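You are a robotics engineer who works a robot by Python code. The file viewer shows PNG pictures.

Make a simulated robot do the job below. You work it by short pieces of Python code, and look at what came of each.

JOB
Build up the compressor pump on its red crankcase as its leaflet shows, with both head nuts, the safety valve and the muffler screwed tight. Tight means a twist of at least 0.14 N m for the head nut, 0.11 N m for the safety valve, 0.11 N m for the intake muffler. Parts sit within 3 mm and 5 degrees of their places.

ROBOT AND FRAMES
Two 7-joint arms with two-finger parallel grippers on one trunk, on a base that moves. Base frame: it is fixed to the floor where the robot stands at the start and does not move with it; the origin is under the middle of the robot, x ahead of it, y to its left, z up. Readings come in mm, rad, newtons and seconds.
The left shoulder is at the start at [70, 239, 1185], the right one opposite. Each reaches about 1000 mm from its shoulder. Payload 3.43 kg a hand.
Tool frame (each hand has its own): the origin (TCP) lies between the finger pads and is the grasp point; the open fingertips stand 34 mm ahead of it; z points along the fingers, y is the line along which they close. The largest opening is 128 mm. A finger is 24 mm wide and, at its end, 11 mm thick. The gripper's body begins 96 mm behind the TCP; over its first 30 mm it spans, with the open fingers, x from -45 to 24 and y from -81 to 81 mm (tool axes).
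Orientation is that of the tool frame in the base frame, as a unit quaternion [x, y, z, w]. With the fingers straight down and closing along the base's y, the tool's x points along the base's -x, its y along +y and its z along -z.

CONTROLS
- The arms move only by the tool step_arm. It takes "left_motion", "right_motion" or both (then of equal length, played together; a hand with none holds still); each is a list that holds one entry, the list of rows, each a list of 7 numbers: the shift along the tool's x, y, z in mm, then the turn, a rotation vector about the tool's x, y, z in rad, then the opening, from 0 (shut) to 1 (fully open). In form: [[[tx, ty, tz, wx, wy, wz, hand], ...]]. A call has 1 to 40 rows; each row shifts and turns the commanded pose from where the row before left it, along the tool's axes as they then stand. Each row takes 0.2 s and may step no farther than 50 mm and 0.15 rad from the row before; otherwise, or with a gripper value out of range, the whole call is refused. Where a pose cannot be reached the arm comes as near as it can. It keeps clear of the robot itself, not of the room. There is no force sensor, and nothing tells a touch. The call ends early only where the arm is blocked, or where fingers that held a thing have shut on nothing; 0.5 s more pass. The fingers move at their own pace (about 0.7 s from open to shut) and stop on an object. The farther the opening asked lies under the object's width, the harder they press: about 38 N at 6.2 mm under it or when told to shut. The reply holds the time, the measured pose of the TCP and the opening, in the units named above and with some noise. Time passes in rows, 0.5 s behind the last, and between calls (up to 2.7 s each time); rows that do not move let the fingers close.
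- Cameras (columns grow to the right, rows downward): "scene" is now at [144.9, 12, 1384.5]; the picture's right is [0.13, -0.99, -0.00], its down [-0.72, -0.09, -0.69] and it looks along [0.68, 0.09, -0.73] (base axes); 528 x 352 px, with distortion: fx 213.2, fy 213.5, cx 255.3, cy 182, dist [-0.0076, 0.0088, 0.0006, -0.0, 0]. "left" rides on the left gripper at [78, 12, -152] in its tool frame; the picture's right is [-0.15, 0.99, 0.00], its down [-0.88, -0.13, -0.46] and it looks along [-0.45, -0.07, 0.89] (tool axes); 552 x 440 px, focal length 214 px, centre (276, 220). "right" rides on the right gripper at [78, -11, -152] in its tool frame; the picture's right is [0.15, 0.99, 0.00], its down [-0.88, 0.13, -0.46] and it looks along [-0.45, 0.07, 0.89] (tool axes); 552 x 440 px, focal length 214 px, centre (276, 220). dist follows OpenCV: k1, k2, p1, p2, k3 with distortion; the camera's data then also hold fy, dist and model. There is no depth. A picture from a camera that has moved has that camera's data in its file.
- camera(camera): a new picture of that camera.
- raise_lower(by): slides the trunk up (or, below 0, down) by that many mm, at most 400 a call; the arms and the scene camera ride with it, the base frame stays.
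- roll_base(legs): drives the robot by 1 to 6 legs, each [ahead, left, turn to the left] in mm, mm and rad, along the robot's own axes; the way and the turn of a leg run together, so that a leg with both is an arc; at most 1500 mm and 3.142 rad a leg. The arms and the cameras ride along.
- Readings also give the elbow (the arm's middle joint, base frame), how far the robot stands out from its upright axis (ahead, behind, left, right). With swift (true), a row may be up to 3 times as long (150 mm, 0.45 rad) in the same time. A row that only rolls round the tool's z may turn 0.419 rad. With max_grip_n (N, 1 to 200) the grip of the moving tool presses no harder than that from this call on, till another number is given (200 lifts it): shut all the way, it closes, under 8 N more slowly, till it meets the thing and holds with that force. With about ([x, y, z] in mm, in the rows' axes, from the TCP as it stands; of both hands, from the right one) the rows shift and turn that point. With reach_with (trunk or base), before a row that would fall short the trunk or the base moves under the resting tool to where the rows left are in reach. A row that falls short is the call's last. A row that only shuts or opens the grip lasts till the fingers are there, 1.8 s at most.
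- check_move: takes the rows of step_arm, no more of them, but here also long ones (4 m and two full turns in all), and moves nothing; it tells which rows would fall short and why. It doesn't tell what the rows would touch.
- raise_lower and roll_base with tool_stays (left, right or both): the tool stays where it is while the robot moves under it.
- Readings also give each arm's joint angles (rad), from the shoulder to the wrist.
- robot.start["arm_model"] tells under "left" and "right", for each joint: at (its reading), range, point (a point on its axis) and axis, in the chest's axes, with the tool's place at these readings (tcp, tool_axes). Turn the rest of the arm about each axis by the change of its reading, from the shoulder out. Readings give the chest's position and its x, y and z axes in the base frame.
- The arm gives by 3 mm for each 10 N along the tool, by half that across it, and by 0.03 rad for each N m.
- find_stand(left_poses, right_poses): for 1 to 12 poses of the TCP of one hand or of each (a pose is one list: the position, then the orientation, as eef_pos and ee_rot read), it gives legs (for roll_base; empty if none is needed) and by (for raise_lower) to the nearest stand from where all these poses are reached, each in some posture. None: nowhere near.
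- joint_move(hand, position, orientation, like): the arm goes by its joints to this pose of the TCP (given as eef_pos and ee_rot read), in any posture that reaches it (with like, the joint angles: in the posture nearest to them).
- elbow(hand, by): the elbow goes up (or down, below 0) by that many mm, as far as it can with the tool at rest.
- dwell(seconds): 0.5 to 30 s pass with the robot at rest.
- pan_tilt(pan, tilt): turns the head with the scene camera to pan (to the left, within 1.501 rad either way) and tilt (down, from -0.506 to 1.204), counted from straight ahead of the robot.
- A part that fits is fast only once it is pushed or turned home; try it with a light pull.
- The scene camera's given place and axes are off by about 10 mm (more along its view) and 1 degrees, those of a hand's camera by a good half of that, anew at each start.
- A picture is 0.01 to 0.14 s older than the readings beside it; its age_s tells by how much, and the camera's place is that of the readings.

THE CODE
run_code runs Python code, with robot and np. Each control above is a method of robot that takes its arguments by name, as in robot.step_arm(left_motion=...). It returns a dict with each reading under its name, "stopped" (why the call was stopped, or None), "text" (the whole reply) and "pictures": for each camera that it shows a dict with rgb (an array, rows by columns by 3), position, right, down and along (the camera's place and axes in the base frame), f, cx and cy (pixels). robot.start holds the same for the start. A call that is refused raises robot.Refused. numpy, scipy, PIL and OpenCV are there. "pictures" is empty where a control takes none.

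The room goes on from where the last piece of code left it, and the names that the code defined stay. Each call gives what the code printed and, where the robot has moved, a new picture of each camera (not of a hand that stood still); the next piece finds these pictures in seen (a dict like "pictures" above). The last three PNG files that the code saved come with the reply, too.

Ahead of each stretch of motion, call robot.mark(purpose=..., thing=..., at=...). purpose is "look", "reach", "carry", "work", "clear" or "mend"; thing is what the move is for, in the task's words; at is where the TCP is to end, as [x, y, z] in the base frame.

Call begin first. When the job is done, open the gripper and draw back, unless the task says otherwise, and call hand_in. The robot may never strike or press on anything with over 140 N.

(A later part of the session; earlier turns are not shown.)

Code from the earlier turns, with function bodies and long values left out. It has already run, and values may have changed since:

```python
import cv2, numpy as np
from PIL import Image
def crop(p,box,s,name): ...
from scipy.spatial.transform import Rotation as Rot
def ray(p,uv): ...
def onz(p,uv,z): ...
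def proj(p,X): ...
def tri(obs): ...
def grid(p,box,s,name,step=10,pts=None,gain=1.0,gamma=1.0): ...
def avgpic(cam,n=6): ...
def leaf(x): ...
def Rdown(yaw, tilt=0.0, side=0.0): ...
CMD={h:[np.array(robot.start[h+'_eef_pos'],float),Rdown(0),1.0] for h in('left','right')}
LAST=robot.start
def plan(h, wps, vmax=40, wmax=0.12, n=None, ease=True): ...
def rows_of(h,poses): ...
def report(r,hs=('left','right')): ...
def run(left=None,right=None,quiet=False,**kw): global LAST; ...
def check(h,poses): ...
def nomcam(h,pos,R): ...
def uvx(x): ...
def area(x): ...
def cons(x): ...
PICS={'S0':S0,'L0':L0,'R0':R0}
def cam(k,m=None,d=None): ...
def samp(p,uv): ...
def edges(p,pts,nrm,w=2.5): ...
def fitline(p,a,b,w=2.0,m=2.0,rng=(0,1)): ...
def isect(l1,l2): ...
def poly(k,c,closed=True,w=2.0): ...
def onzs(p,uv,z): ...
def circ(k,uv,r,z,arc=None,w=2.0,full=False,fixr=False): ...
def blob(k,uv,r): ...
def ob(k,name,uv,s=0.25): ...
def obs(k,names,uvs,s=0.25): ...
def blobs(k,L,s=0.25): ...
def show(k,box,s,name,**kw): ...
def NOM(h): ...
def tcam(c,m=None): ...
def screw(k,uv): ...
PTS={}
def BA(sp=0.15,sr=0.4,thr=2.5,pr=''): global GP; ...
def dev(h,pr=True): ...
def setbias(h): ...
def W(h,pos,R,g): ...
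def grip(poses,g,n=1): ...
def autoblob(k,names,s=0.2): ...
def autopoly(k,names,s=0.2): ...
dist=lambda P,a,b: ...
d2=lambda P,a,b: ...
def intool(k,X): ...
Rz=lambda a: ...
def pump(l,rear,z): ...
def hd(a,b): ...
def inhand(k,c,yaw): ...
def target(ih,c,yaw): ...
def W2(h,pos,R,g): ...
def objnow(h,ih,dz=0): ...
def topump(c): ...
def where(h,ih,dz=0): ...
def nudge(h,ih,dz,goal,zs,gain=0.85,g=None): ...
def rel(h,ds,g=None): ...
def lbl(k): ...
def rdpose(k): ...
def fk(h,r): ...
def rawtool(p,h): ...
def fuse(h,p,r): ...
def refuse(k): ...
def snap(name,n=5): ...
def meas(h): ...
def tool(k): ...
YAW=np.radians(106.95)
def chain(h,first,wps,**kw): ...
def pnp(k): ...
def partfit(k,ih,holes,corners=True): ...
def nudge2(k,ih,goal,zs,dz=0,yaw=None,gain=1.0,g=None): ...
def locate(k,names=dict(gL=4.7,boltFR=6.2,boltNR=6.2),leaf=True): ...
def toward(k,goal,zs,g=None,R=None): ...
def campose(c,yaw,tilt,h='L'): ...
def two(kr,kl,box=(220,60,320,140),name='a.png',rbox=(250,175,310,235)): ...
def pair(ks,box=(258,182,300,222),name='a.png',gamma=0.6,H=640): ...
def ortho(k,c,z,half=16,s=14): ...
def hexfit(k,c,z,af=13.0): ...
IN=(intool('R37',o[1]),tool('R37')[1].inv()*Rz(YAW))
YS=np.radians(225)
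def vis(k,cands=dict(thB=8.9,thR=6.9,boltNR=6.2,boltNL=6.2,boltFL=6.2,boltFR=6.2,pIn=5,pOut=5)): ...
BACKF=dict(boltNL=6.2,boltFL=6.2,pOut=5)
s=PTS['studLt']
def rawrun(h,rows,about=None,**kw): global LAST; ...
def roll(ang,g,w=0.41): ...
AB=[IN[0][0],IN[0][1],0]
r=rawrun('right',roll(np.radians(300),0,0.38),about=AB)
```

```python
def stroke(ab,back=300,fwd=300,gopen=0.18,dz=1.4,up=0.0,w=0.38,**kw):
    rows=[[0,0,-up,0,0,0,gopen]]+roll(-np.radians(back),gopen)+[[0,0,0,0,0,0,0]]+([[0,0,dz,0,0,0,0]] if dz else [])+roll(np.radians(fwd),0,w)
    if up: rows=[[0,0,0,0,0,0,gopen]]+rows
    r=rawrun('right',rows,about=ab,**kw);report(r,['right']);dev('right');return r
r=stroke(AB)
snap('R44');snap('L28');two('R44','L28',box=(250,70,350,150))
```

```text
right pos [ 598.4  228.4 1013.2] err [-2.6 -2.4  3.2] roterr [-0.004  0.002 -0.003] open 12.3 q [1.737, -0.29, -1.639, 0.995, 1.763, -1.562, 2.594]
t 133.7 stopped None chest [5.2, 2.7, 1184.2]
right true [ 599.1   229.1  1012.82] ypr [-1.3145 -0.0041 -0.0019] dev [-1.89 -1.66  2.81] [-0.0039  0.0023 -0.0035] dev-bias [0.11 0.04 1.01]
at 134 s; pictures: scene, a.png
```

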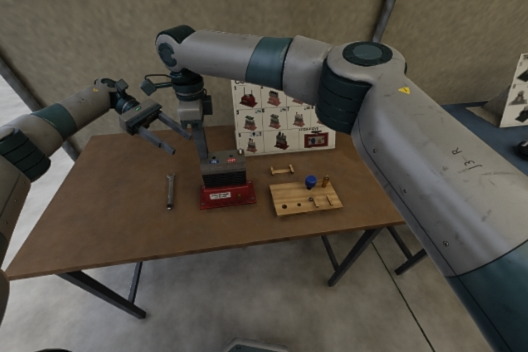

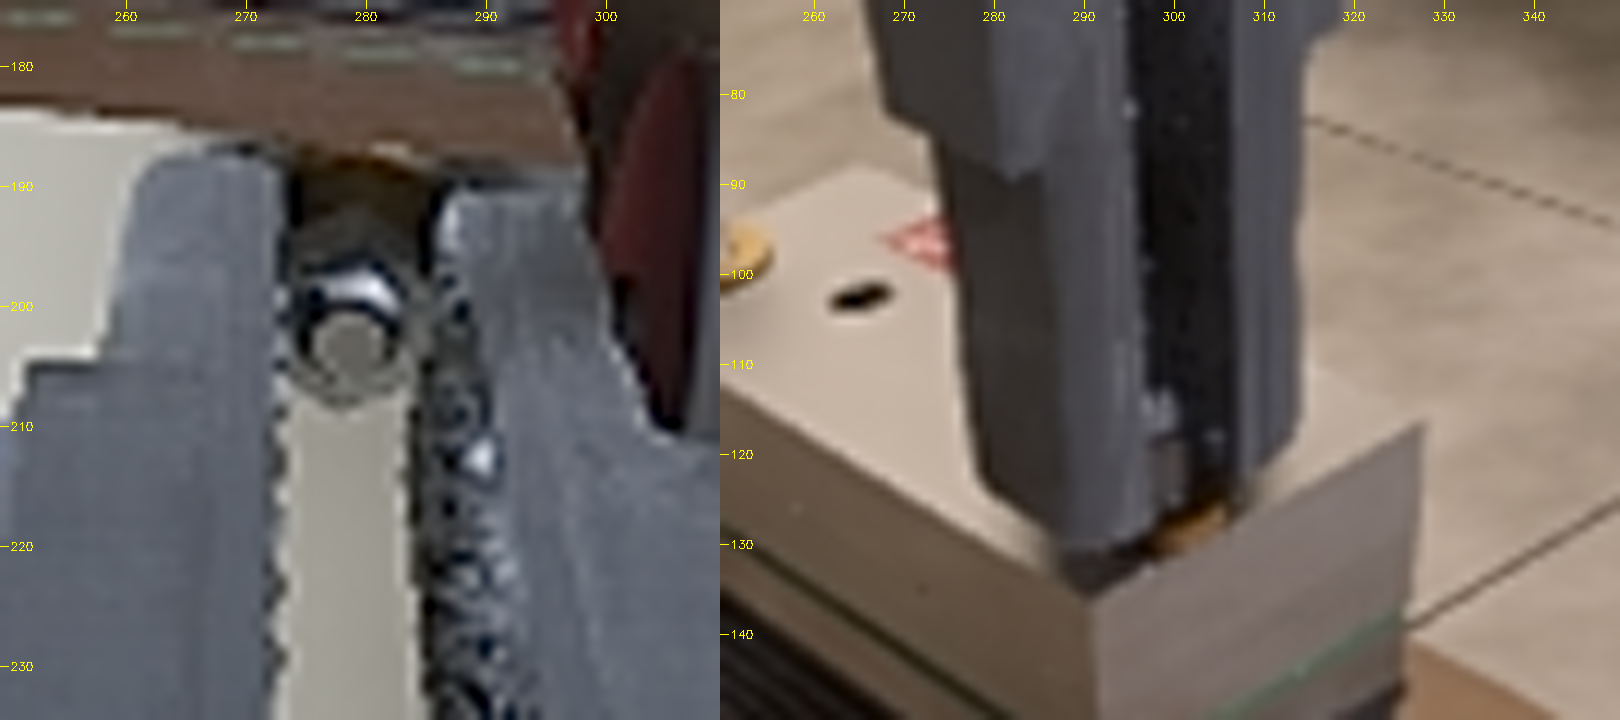

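```python
def stroke(ab,back=300,fwd=300,gopen=0.18,dz=1.4,up=0.0,w=0.38,**kw):
    rows=[[0,0,0,0,0,0,gopen]]+([[0,0,-up,0,0,-0.14,gopen]] if up else [])+roll(-np.radians(back)+(0.14 if up else 0),gopen)+[[0,0,0,0,0,0,0]]+([[0,0,dz,0,0,0.14,0]] if dz else [])+roll(np.radians(fwd)-(0.14 if dz else 0),0,w)
    r=rawrun('right',rows,about=ab,**kw);brief(r);return r
def brief(r):
    d,dR=dev('right',False);print('t',r['time'],'z',(CMD['right'][0][2]+d[2]).round(2),'dev',d.round(1),'rot',(1000*dR.as_rotvec()).round(1),'open',r['right_opening'],'q7',r['right_joint angles'][6])
def more(ab,deg,w=0.38):
    r=rawrun('right',roll(np.radians(deg),0,w),about=ab);brief(r);return r
r=stroke(AB,fwd=210,up=1.4)
if r['right_opening']<12.5: r=more(AB,90)
snap('R45');snap('L29');two('R45','L29',box=(250,70,350,150))
```

```text
t 140.6 z 1011.6 dev [-1.6 -1.6  1.6] rot [-3.7  1.8 -1.1] open 12.3 q7 1.023
t 142.2 z 1011.34 dev [-1.8 -1.6  1.3] rot [-1.3  4.9 -0.9] open 12.3 q7 2.59
at 142 s; pictures: scene, a.png
```

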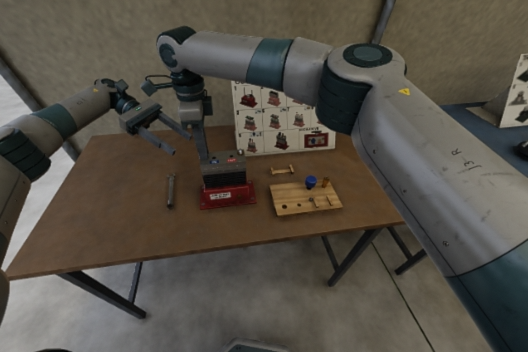

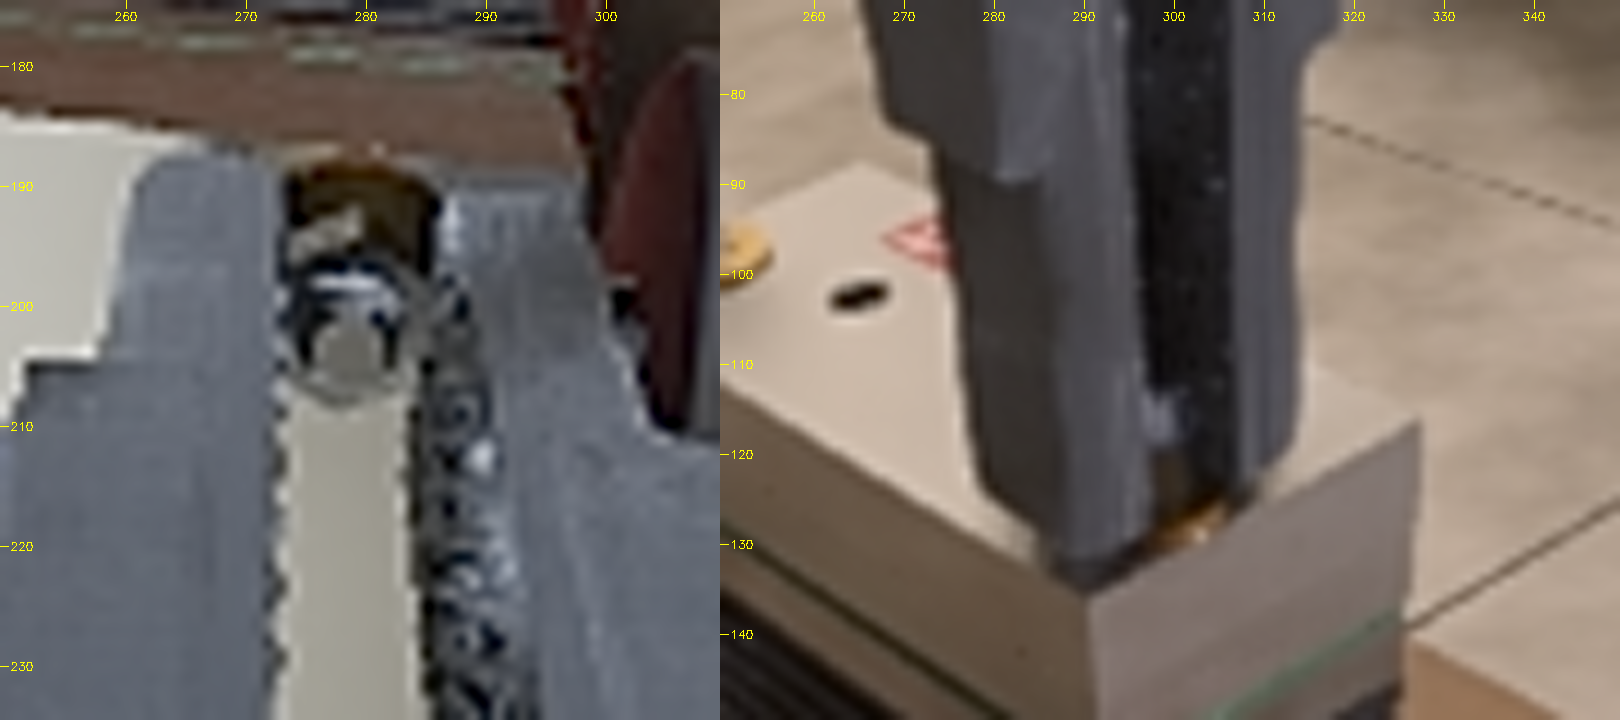

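```python
def until(ab,done,step=50,total=300,lim=12.5):
    while LAST['right_opening']<lim and done+step<=total and not LAST['stopped']:
        more(ab,step,0.3);done+=step
    return done
r=stroke(AB,fwd=50,up=1.4,dz=1.0);done=until(AB,50);print(done)
snap('R46');snap('L30');two('R46','L30',box=(250,70,350,150))
```

```text
t 147.5 z 1012.93 dev [-1.8 -0.8  2.5] rot [-2.8  1.6  2.7] open 12.3 q7 -1.756
t 148.7 z 1012.7 dev [-1.8 -0.8  2.3] rot [-2.7  1.9 -4.9] open 12.3 q7 -0.883
t 150.1 z 1012.87 dev [-2.5 -1.2  2.5] rot [-2.2  4.4 -1.4] open 12.3 q7 -0.021
t 151.3 z 1012.36 dev [-1.9 -1.4  1.9] rot [-4.  5. -5.] open 12.3 q7 0.85
t 152.8 z 1011.97 dev [-2.5 -1.2  1.6] rot [ 0.8  2.2 -1. ] open 12.3 q7 1.721
t 154.0 z 1012.25 dev [-2.5 -0.8  1.8] rot [-0.7 -0.2 -3.1] open 12.3 q7 2.602
300
at 154 s; pictures: scene, a.png
```

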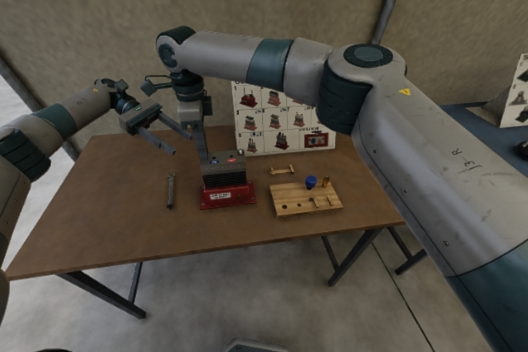

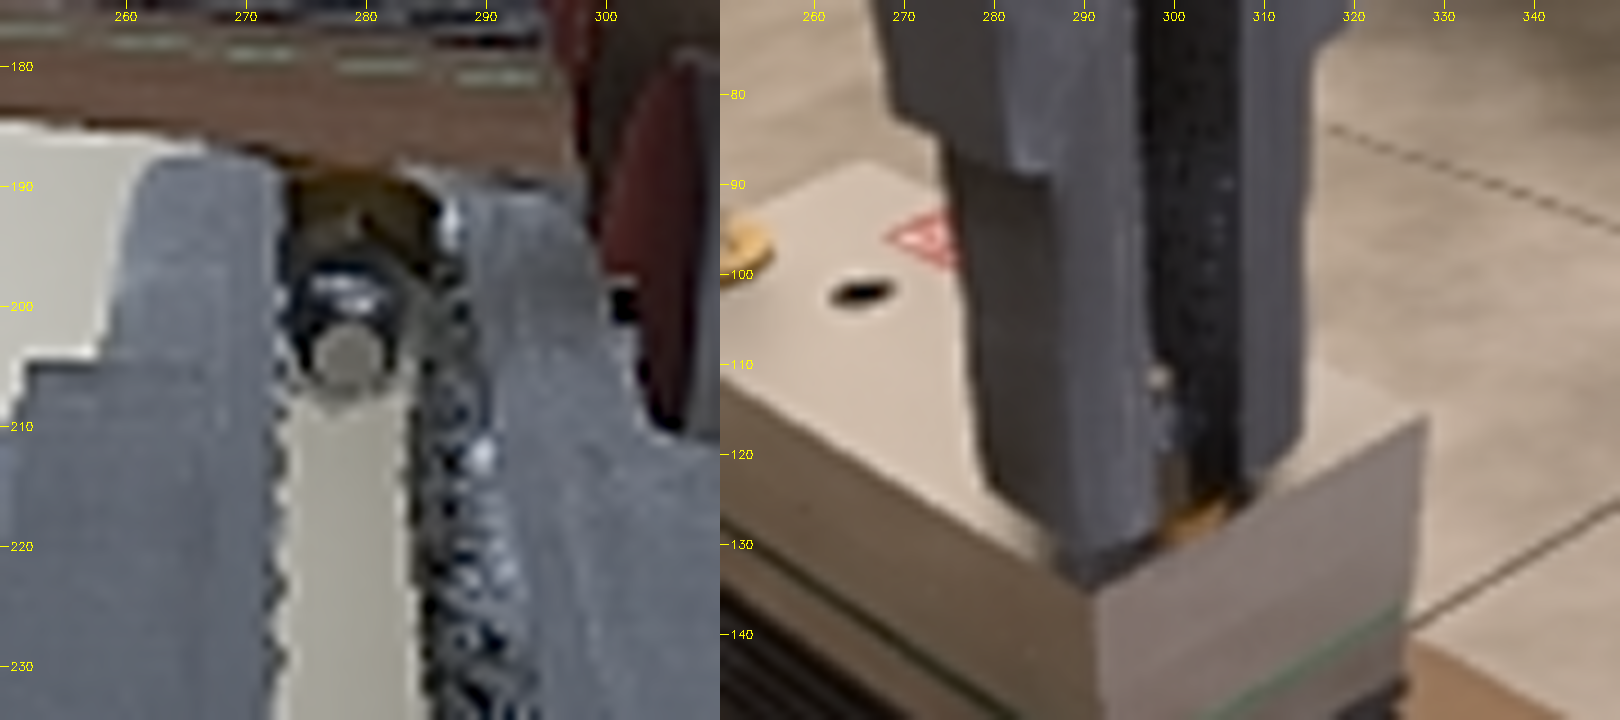

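```python
def regrip(ab,back=300,gopen=0.18,up=1.0,**kw):
    rows=[[0,0,0,0,0,0,gopen],[0,0,-up,0,0,-0.14,gopen]]+roll(-np.radians(back)+0.14,gopen)+[[0,0,0,0,0,0,0]]
    r=rawrun('right',rows,about=ab,**kw);brief(r);return r
r=regrip(AB,up=0.4);snap('R47');snap('L31',10)
pair(['L26','L31'],box=(275,95,320,140),gamma=0.6)
```

```text
t 158.2 z 1012.56 dev [-1.9 -0.8  1.8] rot [-3.3  1.3 -4.5] open 12.3 q7 -2.623
at 158 s; pictures: scene, right, a.png
```

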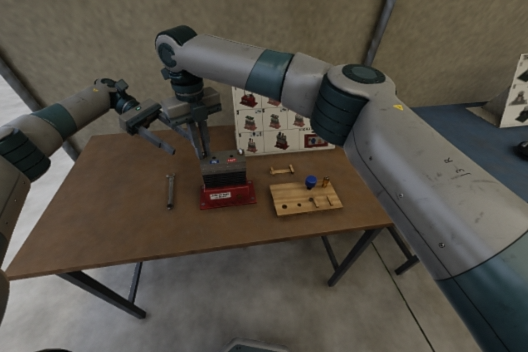

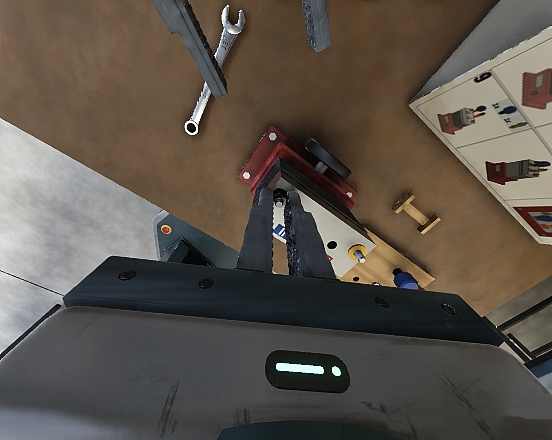

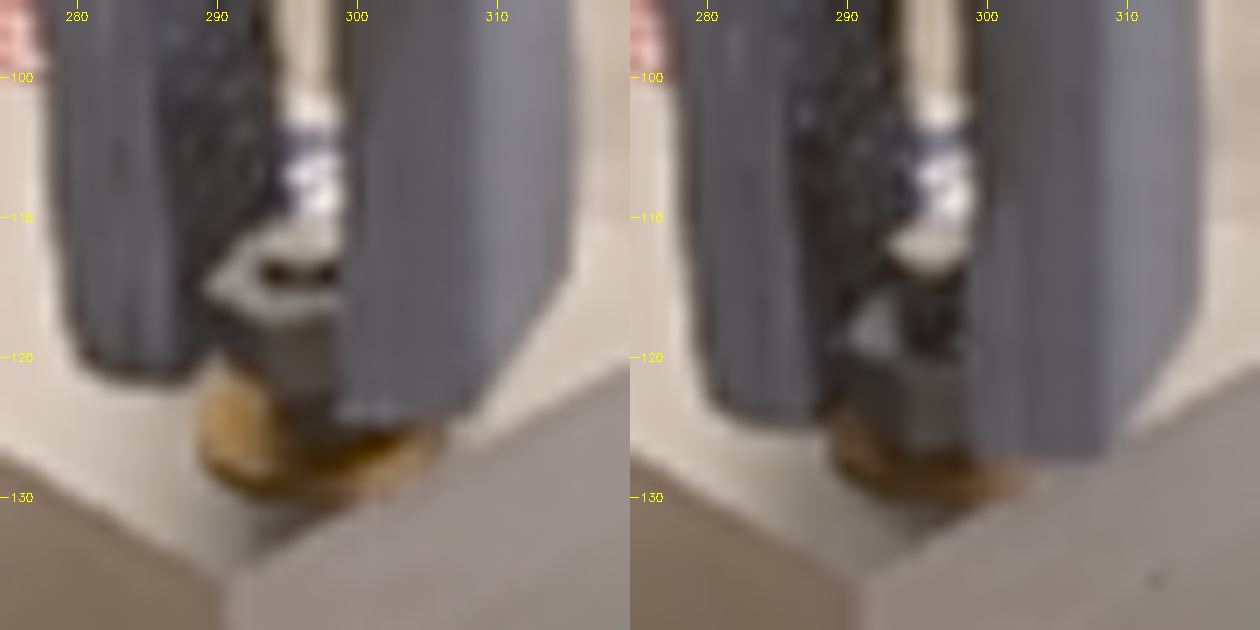

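```python
r=rawrun('right',[[0,0,0.7,0,0,0.14,0]]+roll(np.radians(100)-0.14,0,0.33),about=AB);brief(r)
done=until(AB,100);print(done)
snap('R48');snap('L32');two('R48','L32',box=(250,70,350,150))
```

```text
t 160.0 z 1012.06 dev [-1.3 -1.8  2. ] rot [-2.   0.9  1.1] open 12.3 q7 -0.888
t 161.2 z 1011.56 dev [-2.1 -1.9  1.4] rot [-0.5  3.8  2.2] open 12.3 q7 -0.023
t 162.4 z 1011.36 dev [-2.3 -1.6  1.3] rot [-5.   0.5  3.1] open 12.3 q7 0.846
t 163.6 z 1012.11 dev [-2.3 -1.1  2. ] rot [-1.3  1.4  5. ] open 12.3 q7 1.716
t 164.8 z 1012.29 dev [-1.7 -0.3  2.2] rot [-4.  -0.5  4.6] open 13.6 q7 2.594
300
at 165 s; pictures: scene, right, a.png
```

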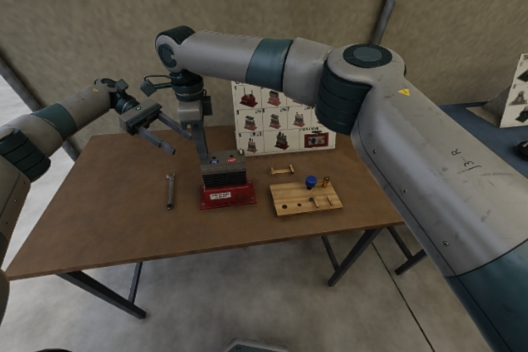

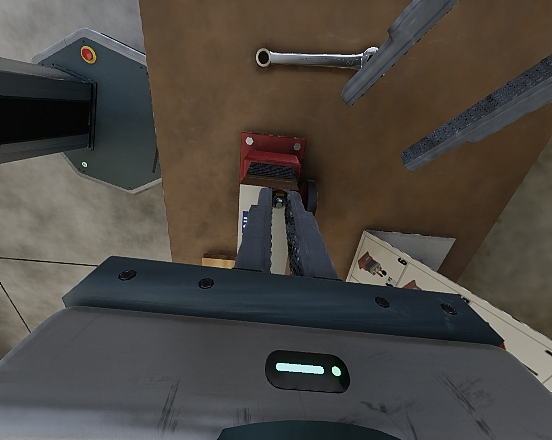

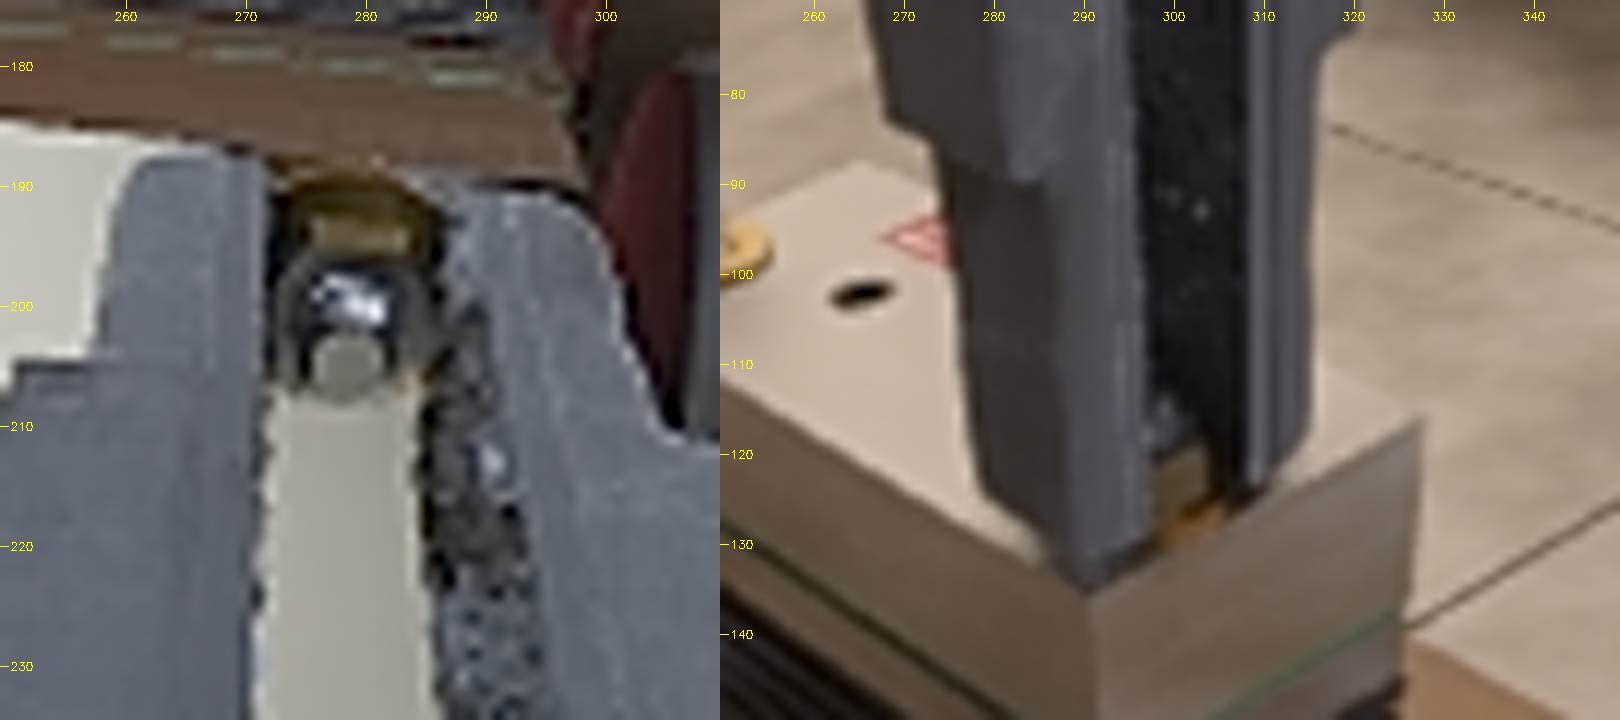

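```python
m0=tri([(cam('R18'),(444,150)),(cam('R15'),(191,133)),(cam('R2'),(458,241))]);print(m0)
ob_=[]
for k in('R18','R15','R31','R36','R14','R26'):
    o=circ(k,proj(cam(k),m0[0]),16,m0[0][2],w=1.5,full=True);ob_.append((cam(k),o[0]));print(k,o[1:])
MU=tri(ob_);print(MU);MU=MU[0]
s0=tri([(cam('R18'),(479.5,60)),(cam('R15'),(193.5,26)),(cam('R3'),(493,305)),(cam('R24'),(264.5,264.5))]);print(s0);SV=s0[0]
print('ring top',tri([(cam('R3'),(510,317)),(cam('R18'),(492.5,58))]))
def cylpts(c,zr): return np.vstack([np.c_[c[0]+r*np.cos(np.arange(12)*np.pi/6),c[1]+r*np.sin(np.arange(12)*np.pi/6),np.full(12,z)] for z,r in zr])
def ov(k,box,sc,name,pts,gamma=0.65):
    grid(PICS[k],box,sc,name,gamma=gamma);im=np.array(Image.open(name))
    for u,v in proj(cam(k),pts): cv2.circle(im,(int((u-box[0]+.5)*sc),int((v-box[1]+.5)*sc)),1,(0,255,255),-1)
    Image.fromarray(im).save(name)
pts=np.vstack([cylpts(MU,[(815,8),(836,19),(MU[2]-3,19)]),cylpts(SV,[(815,8),(821,8),(836,10),(SV[2],10)])])
ov('R3',(435,255,552,340),10,'a.png',pts);ov('R19',(400,10,552,190),6,'b.png',pts);ov('L15',(195,95,245,145),16,'c.png',pts)
print('rib',[onz(cam('R15'),u,821.7)-PTS['nut1'] for u in[(264.5,143),(311,150.5)]])
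```

```text
(array([ 665.5152, -102.9472,  860.8671]), [array([0.24, 0.01]), array([2.17, 1.06]), array([-0.61,  0.92])])
R18 (array([ 663.8771, -103.2049,  860.8671]), np.float64(15.348164432374762), np.float64(0.1139687884046614))
R15 (array([ 665.7853, -102.9086,  860.8671]), np.float64(17.91792958623453), np.float64(0.06804329366203987))
R31 (array([ 666.1885, -102.7624,  860.8671]), np.float64(17.882137826481923), np.float64(0.09659066717394005))
R36 (array([ 665.0982, -103.2024,  860.8671]), np.float64(17.45244942840505), np.float64(0.28885413861513953))
R14 (array([ 665.8787, -102.8147,  860.8671]), np.float64(17.919395935962413), np.float64(0.10932423903091149))
R26 (array([ 666.1943, -102.2821,  860.8671]), np.float64(17.84140855288549), np.float64(0.13744019903611893))
(array([ 665.4644, -102.8031,  861.7071]), [array([-1.21, -0.28]), array([0.  , 0.51]), array([-0.38, -0.28]), array([-0.78,  0.53]), array([0.2 , 0.39]), array([-0.77, -0.71])])
(array([ 682.2076, -155.4079,  854.5911]), [array([-0.09, -0.41]), array([0.2 , 0.51]), array([0.3 , 0.12]), array([-0.09, -0.06])])
ring top (array([ 682.2271, -153.0668,  866.5241]), [array([-1.66,  0.19]), array([0.95, 1.5 ])])
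rib [array([ 8.3112, -5.554 ,  0.5538]), array([-29.264 , -16.8766,   0.5538])]
at 165 s; pictures: a.png, b.png, c.png
```

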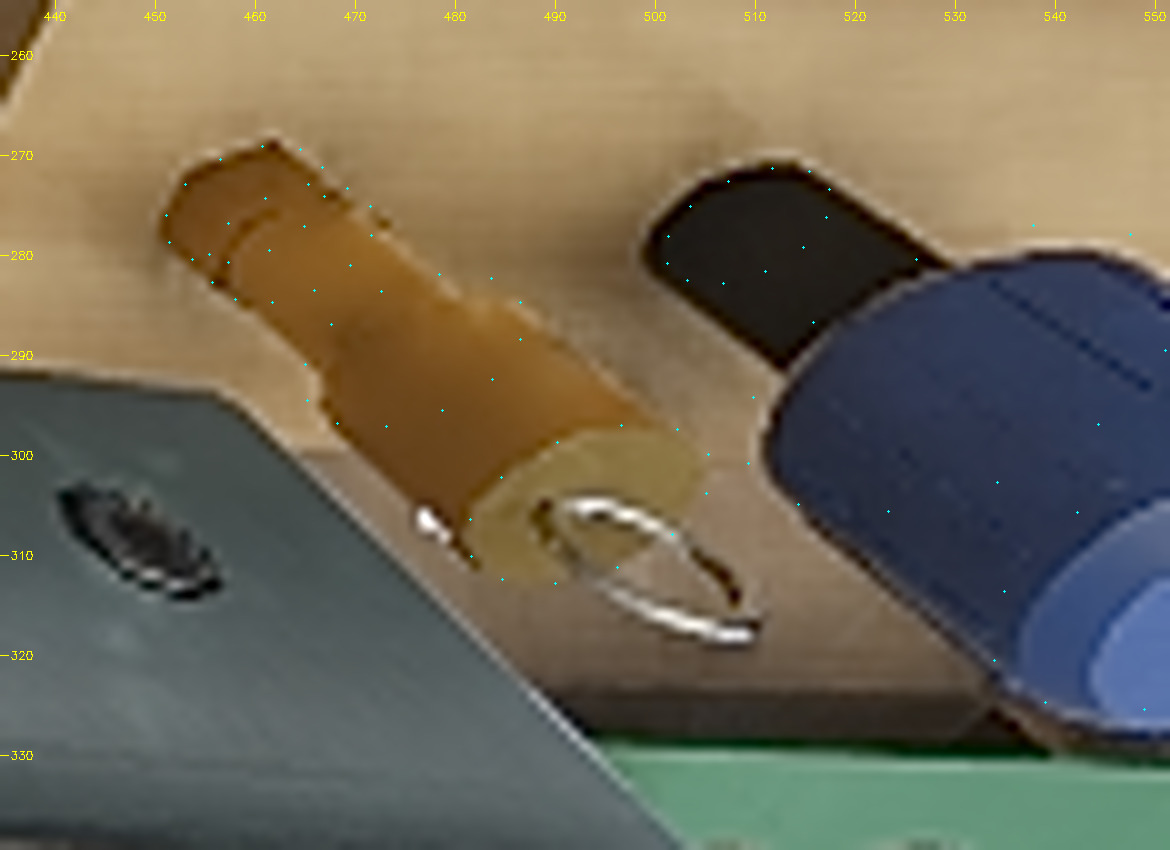

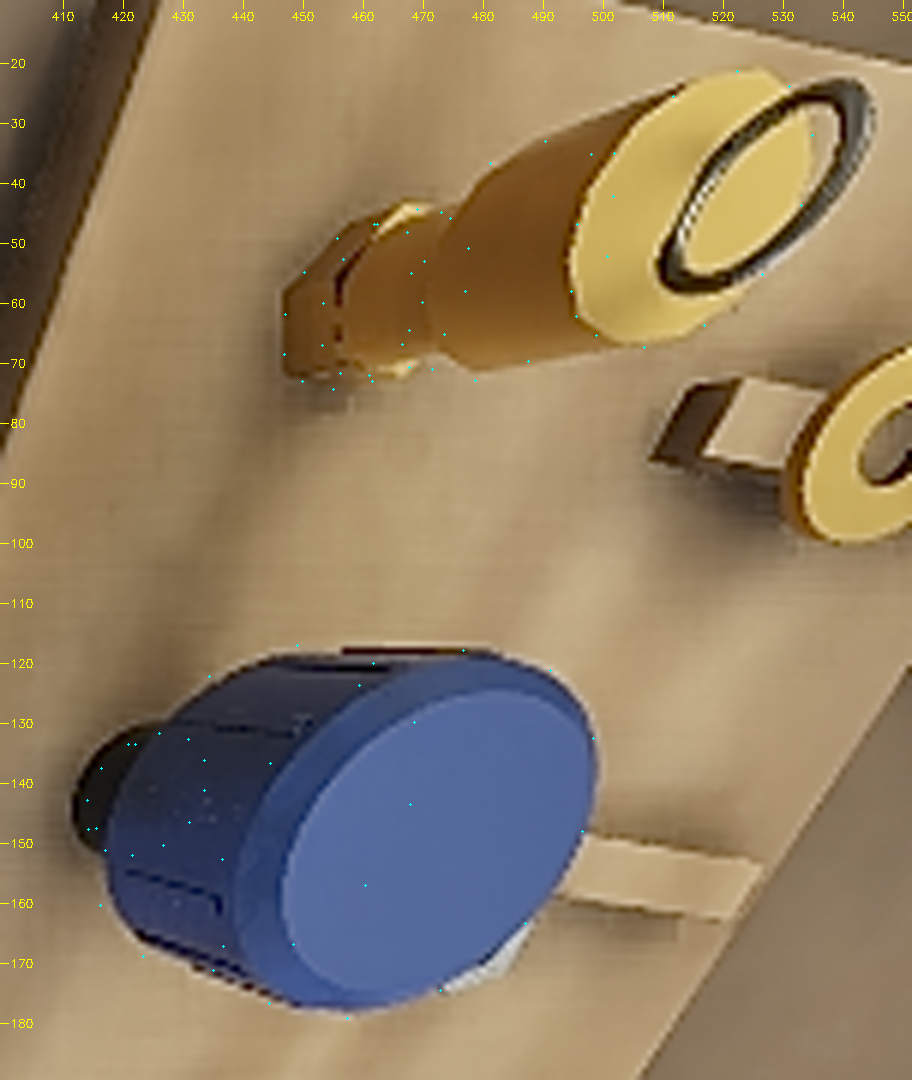

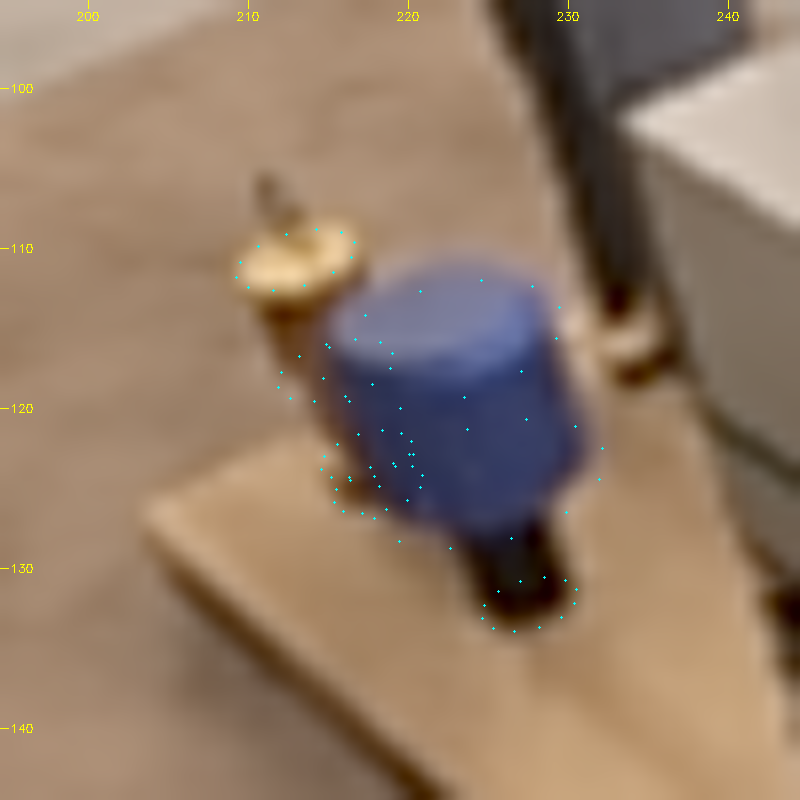

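```python
p0,R0_,_=CMD['right'];w=PTS['nut1'];yn=np.radians(110);off=7.3*np.array([np.cos(yn),np.sin(yn),0]);g=w+off
robot.mark(purpose='clear',thing='head nut',at=(p0+[0,0,28]).tolist())
run(right=[(p0,R0_,0.18)],quiet=True)
robot.mark(purpose='reach',thing='second head nut',at=[g[0],g[1],851])
pr=plan('right',[(p0+[0,0,30],Rz(0.2)*R0_,0.18),W('right',pump(-120,-5,1038),Rdown(0.1),0.18),W('right',[g[0],g[1]+12,960],Rdown(yn-0.55),0.155),W('right',[g[0],g[1],910],Rdown(yn),0.155),W('right',[g[0],g[1],863],Rdown(yn),0.155)],vmax=22,wmax=0.138)
r=run(right=pr);snap('R49');snap('L33');dev('right')
locate('R49',dict(nut1=4),False);print(tool('R49')[0]-g)
t,R=tool('R49');grid(R49,(200,140,340,260),7,'b.png',gamma=0.7,pts=proj(cam('R49'),[np.r_[(g+R.apply([x,y,0]))[:2],821.7] for x in(12,-12) for y in(-21,-10,10,21)]))
grid(L33,(230,70,340,150),10,'a.png',gamma=0.8)
```

```text
right pos [610.1 -99.4 862. ] err [-2.9 -0.8  0.8] roterr [-0.001  0.003 -0.004] open 19.8 q [1.449, 0.471, -1.628, 1.695, 1.445, -1.473, -0.679]
t 171.8 stopped None chest [6.1, 0.5, 1189.5]
right true [609.92 -99.21 862.93] ypr [1.9129 0.002  0.0026] dev [-3.04 -0.63  1.73] [-0.0022  0.0033 -0.005 ] dev-bias [-1.04  1.07 -0.07]
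R49 nut1 [ 0.27 -0.01]; 
pnp R49 [-0.2   0.01  0.01 -0.   -0.1  -0.01] {'nut1': [-0.0, 0.0]}
[-0.8562  1.1746 41.7811]
at 172 s; pictures: scene, right, b.png, a.png
```

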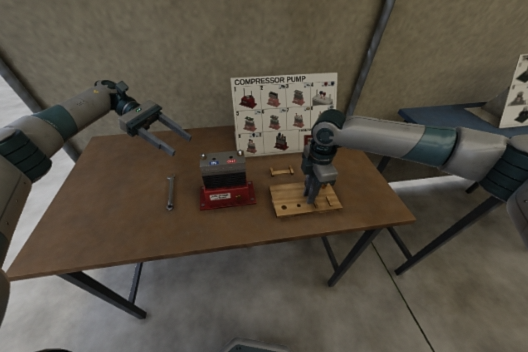

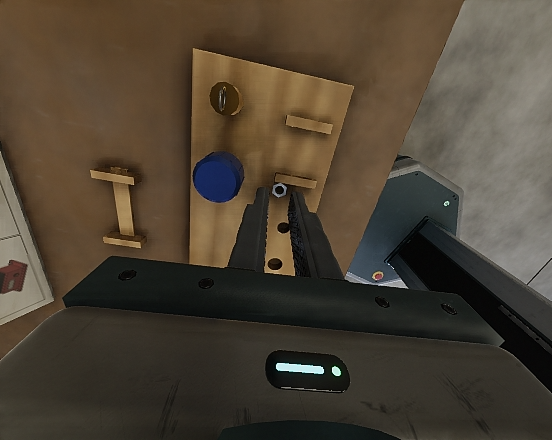

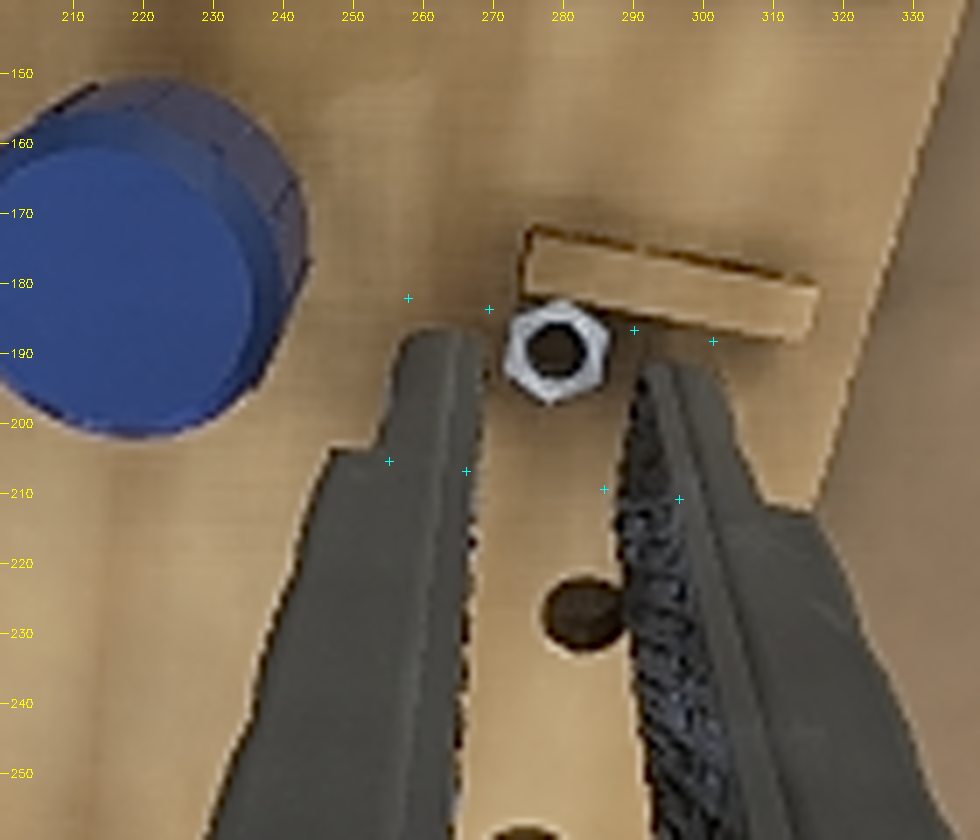

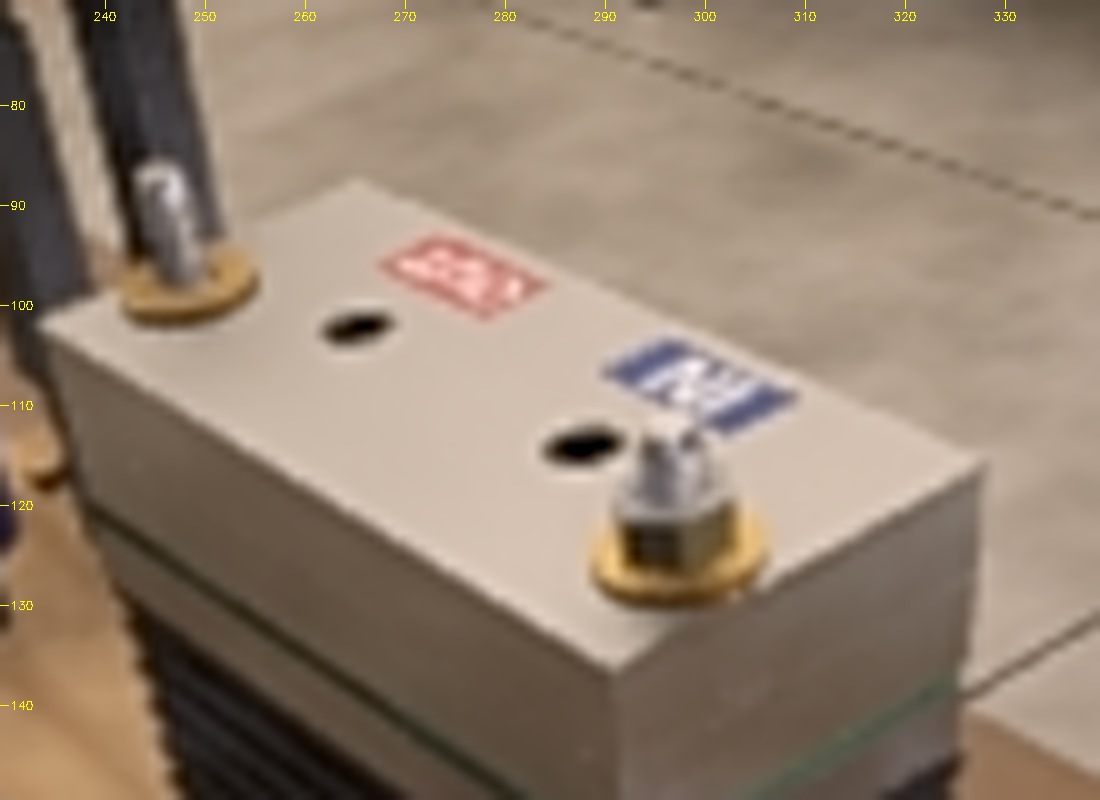

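```python
r=run(right=toward('R49',g,[856,851.5]),quiet=True);snap('R50');locate('R50',dict(nut1=4),False);dev('right');q=intool('R50',w);print(q,tool('R50')[0])
if tool('R50')[0][2]<852.6 and q[0]<8.6:
    r=run(right=rel('right',[(0,0,0)],0));snap('R51')
    o=circ('R51',proj(cam('R51'),w),4,tool('R50')[0][2]*0+tool('R51')[0][2]-q[2],full=True,w=1.2);uvn=o[0];IN=(intool('R51',o[1]),tool('R51')[1].inv()*Rz(YAW));print(o,IN[0])
    pair(['R50','R51'],box=(255,172,310,222))
```

```text
toward [ 0.86 -1.17] 862.93
R50 nut1 [ 0.04 -0.45]; 
pnp R50 [-0.03  0.33  0.04 -0.15 -0.01  0.  ] {'nut1': [-0.0, 0.1]}
right true [ 611.21 -100.82  851.56] ypr [1.9131 0.0006 0.0031] dev [-2.61 -1.07  1.79] [-0.0011  0.0042 -0.0048] dev-bias [-0.61  0.63 -0.01]
[ 7.0268 -0.1168 30.5423] [ 611.0759 -100.5148  851.6855]
right pos [ 610.4 -101.7  850.9] err [-3.4 -1.9  1.1] roterr [-0.003 -0.003 -0.004] open 12.1 q [1.431, 0.473, -1.635, 1.691, 1.422, -1.457, -0.681]
t 173.1 stopped None chest [6.0, 0.6, 1189.5]
(array([279.4896, 195.577 ]), array([ 613.4475, -107.4498,  820.5808]), np.float64(4.191801118425315), np.float64(0.07870441220478064)) [ 6.8127 -0.0173 30.5664]
at 173 s; pictures: scene, right, a.png
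```

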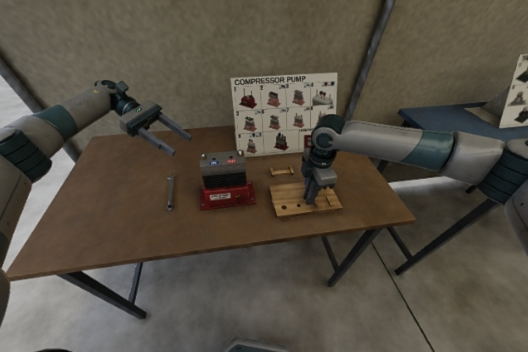

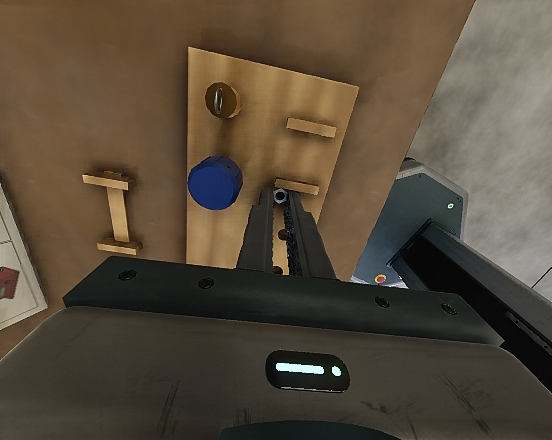

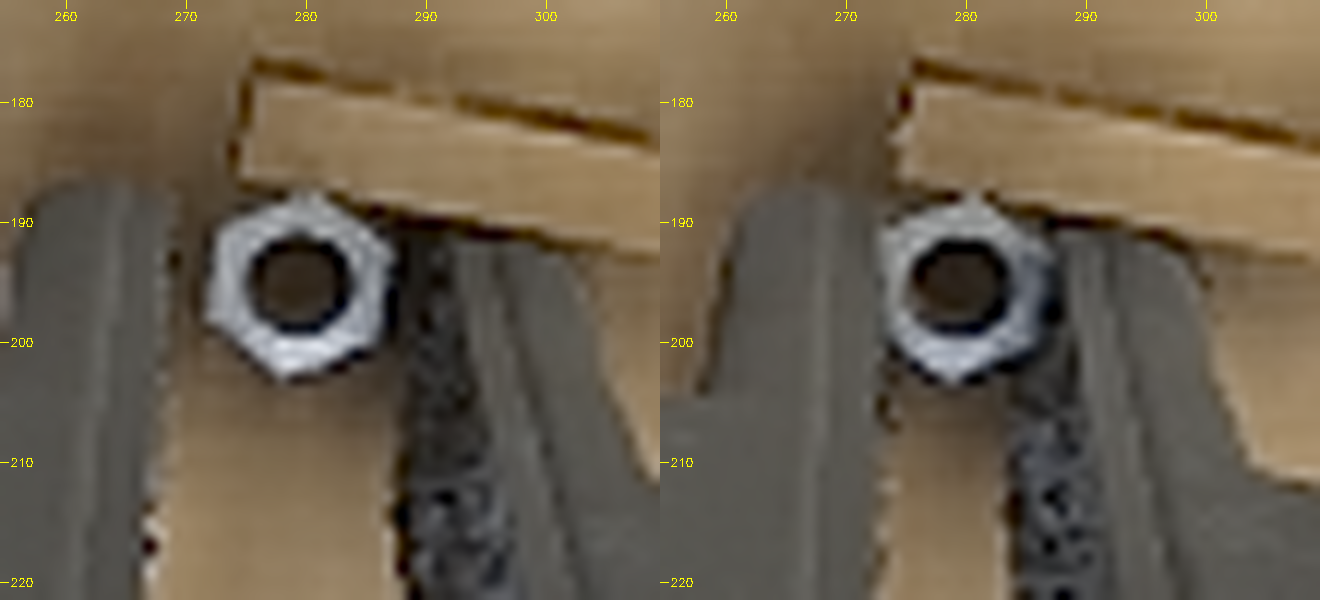

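```python
t,R=tool('R51');IN=(intool('R51',onz(cam('R51'),uvn,t[2]-30.0)),IN[1]);print(IN[0])
s=PTS['studRt'];p0,R0_,_=CMD['right'];e=np.r_[s[:2]-Rdown(YS).apply(IN[0])[:2],1030]
pr=chain('right',[(p0+[-0.5,1.2,10],R0_,0)],[(p0+[-1,5,65],Rz(0.05)*R0_,0),W('right',pump(-200,-25,1005),Rdown(2.7),0),W('right',e+[2,-25,12],Rdown(YS-0.35),0),W('right',e+[0,0,6],Rdown(YS-0.02),0),W('right',e,Rdown(YS),0)],vmax=30)
robot.mark(purpose='carry',thing='second head nut',at=(e-[0,0,13]).tolist())
r=run(right=pr);snap('R52');snap('L34');vis('R52');two('R52','L34',box=(210,45,310,125))
```

```text
[ 7.0066 -0.0598 30.0249]
right pos [ 623.9  123.5 1029.8] err [-3.4 -1.2  1.6] roterr [-0.005 -0.001 -0.006] open 12.1 q [1.663, -0.035, -1.489, 1.251, 1.628, -1.674, -2.627]
t 178.1 stopped None chest [5.2, 1.9, 1189.6]
at 178 s; pictures: scene, right, b.png, a.png
```

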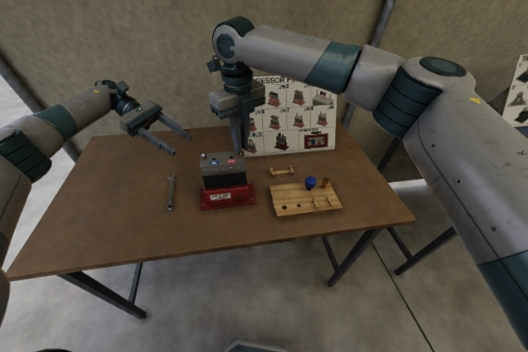

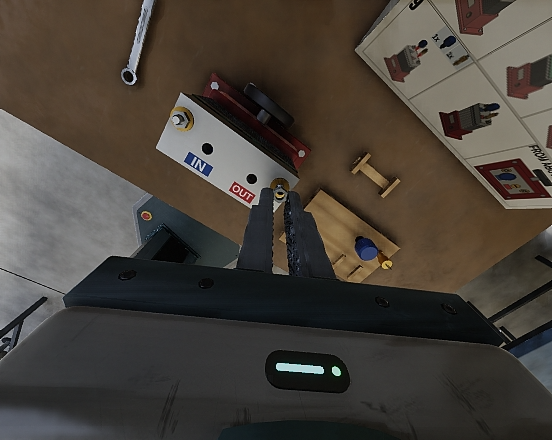

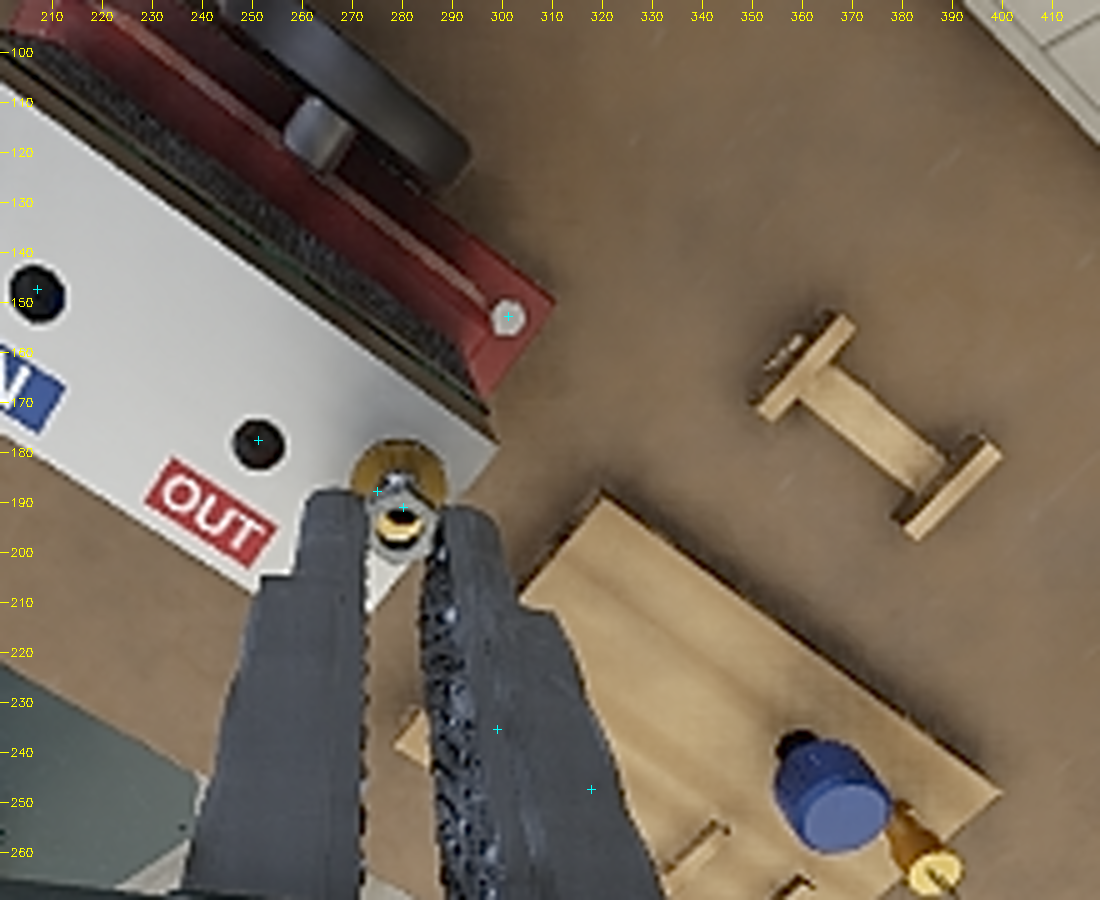

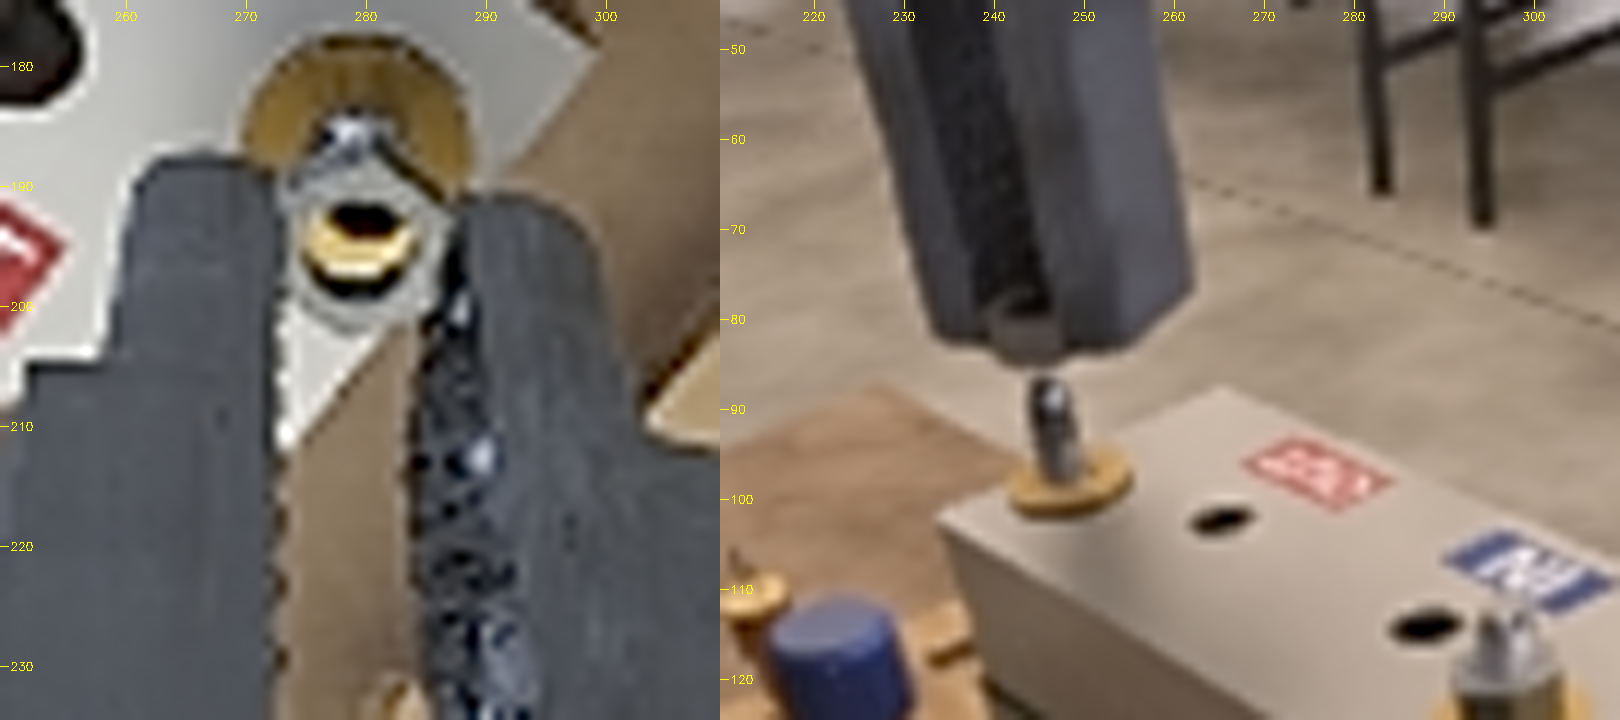

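```python
RB=dict(boltFR=6.2,pIn=5,pOut=5)
locate('R52',RB);print(circ('R52',proj(cam('R52'),PTS['studLt']),3,988.4,w=0.7)-proj(cam('R52'),PTS['studLt']))
r=run(right=nudge2('R52',IN,s,[991.5,990],dz=-6.5,gain=0.85),quiet=True);snap('R53');snap('L35');locate('R53',RB);dev('right')
x=nudge2('R53',IN,s,[0],dz=-6.5);two('R53','L35',box=(210,45,310,125))
```

```text
R52 boltFR [-0.12  0.41]; R52 pIn [0.06 1.05]; R52 pOut [0.02 0.88]; 
lBL [-0.1429  0.4979]
pnp R52 [ 0.01 -0.76 -0.17  0.08  0.01  0.31] {'boltFR': [0.1, 0.1], 'pIn': [-0.0, -0.1], 'pOut': [-0.0, -0.1], 'lBL': [0.0, 0.1]}
[-0.0693  0.5037]
nudge [ 0.5  -0.66] 0 z 992.96
R53 boltFR [-0.37  0.74]; R53 pIn [0.08 1.45]; R53 pOut [-0.12  1.18]; 
lBL [-0.2819  1.2418]
pnp R53 [ 0.12 -0.95 -0.55  0.48  0.23  0.08] {'boltFR': [0.2, 0.0], 'pIn': [-0.1, -0.1], 'pOut': [0.0, 0.0], 'lBL': [-0.0, -0.1]}
right true [ 624.02  122.19 1026.25] ypr [-2.3631 -0.0021  0.003 ] dev [-3.77 -1.83  1.02] [-0.0031  0.0009 -0.0049] dev-bias [-1.77 -0.13 -0.78]
nudge [0.36 0.14] 0 z 989.73
at 179 s; pictures: scene, right, a.png
```

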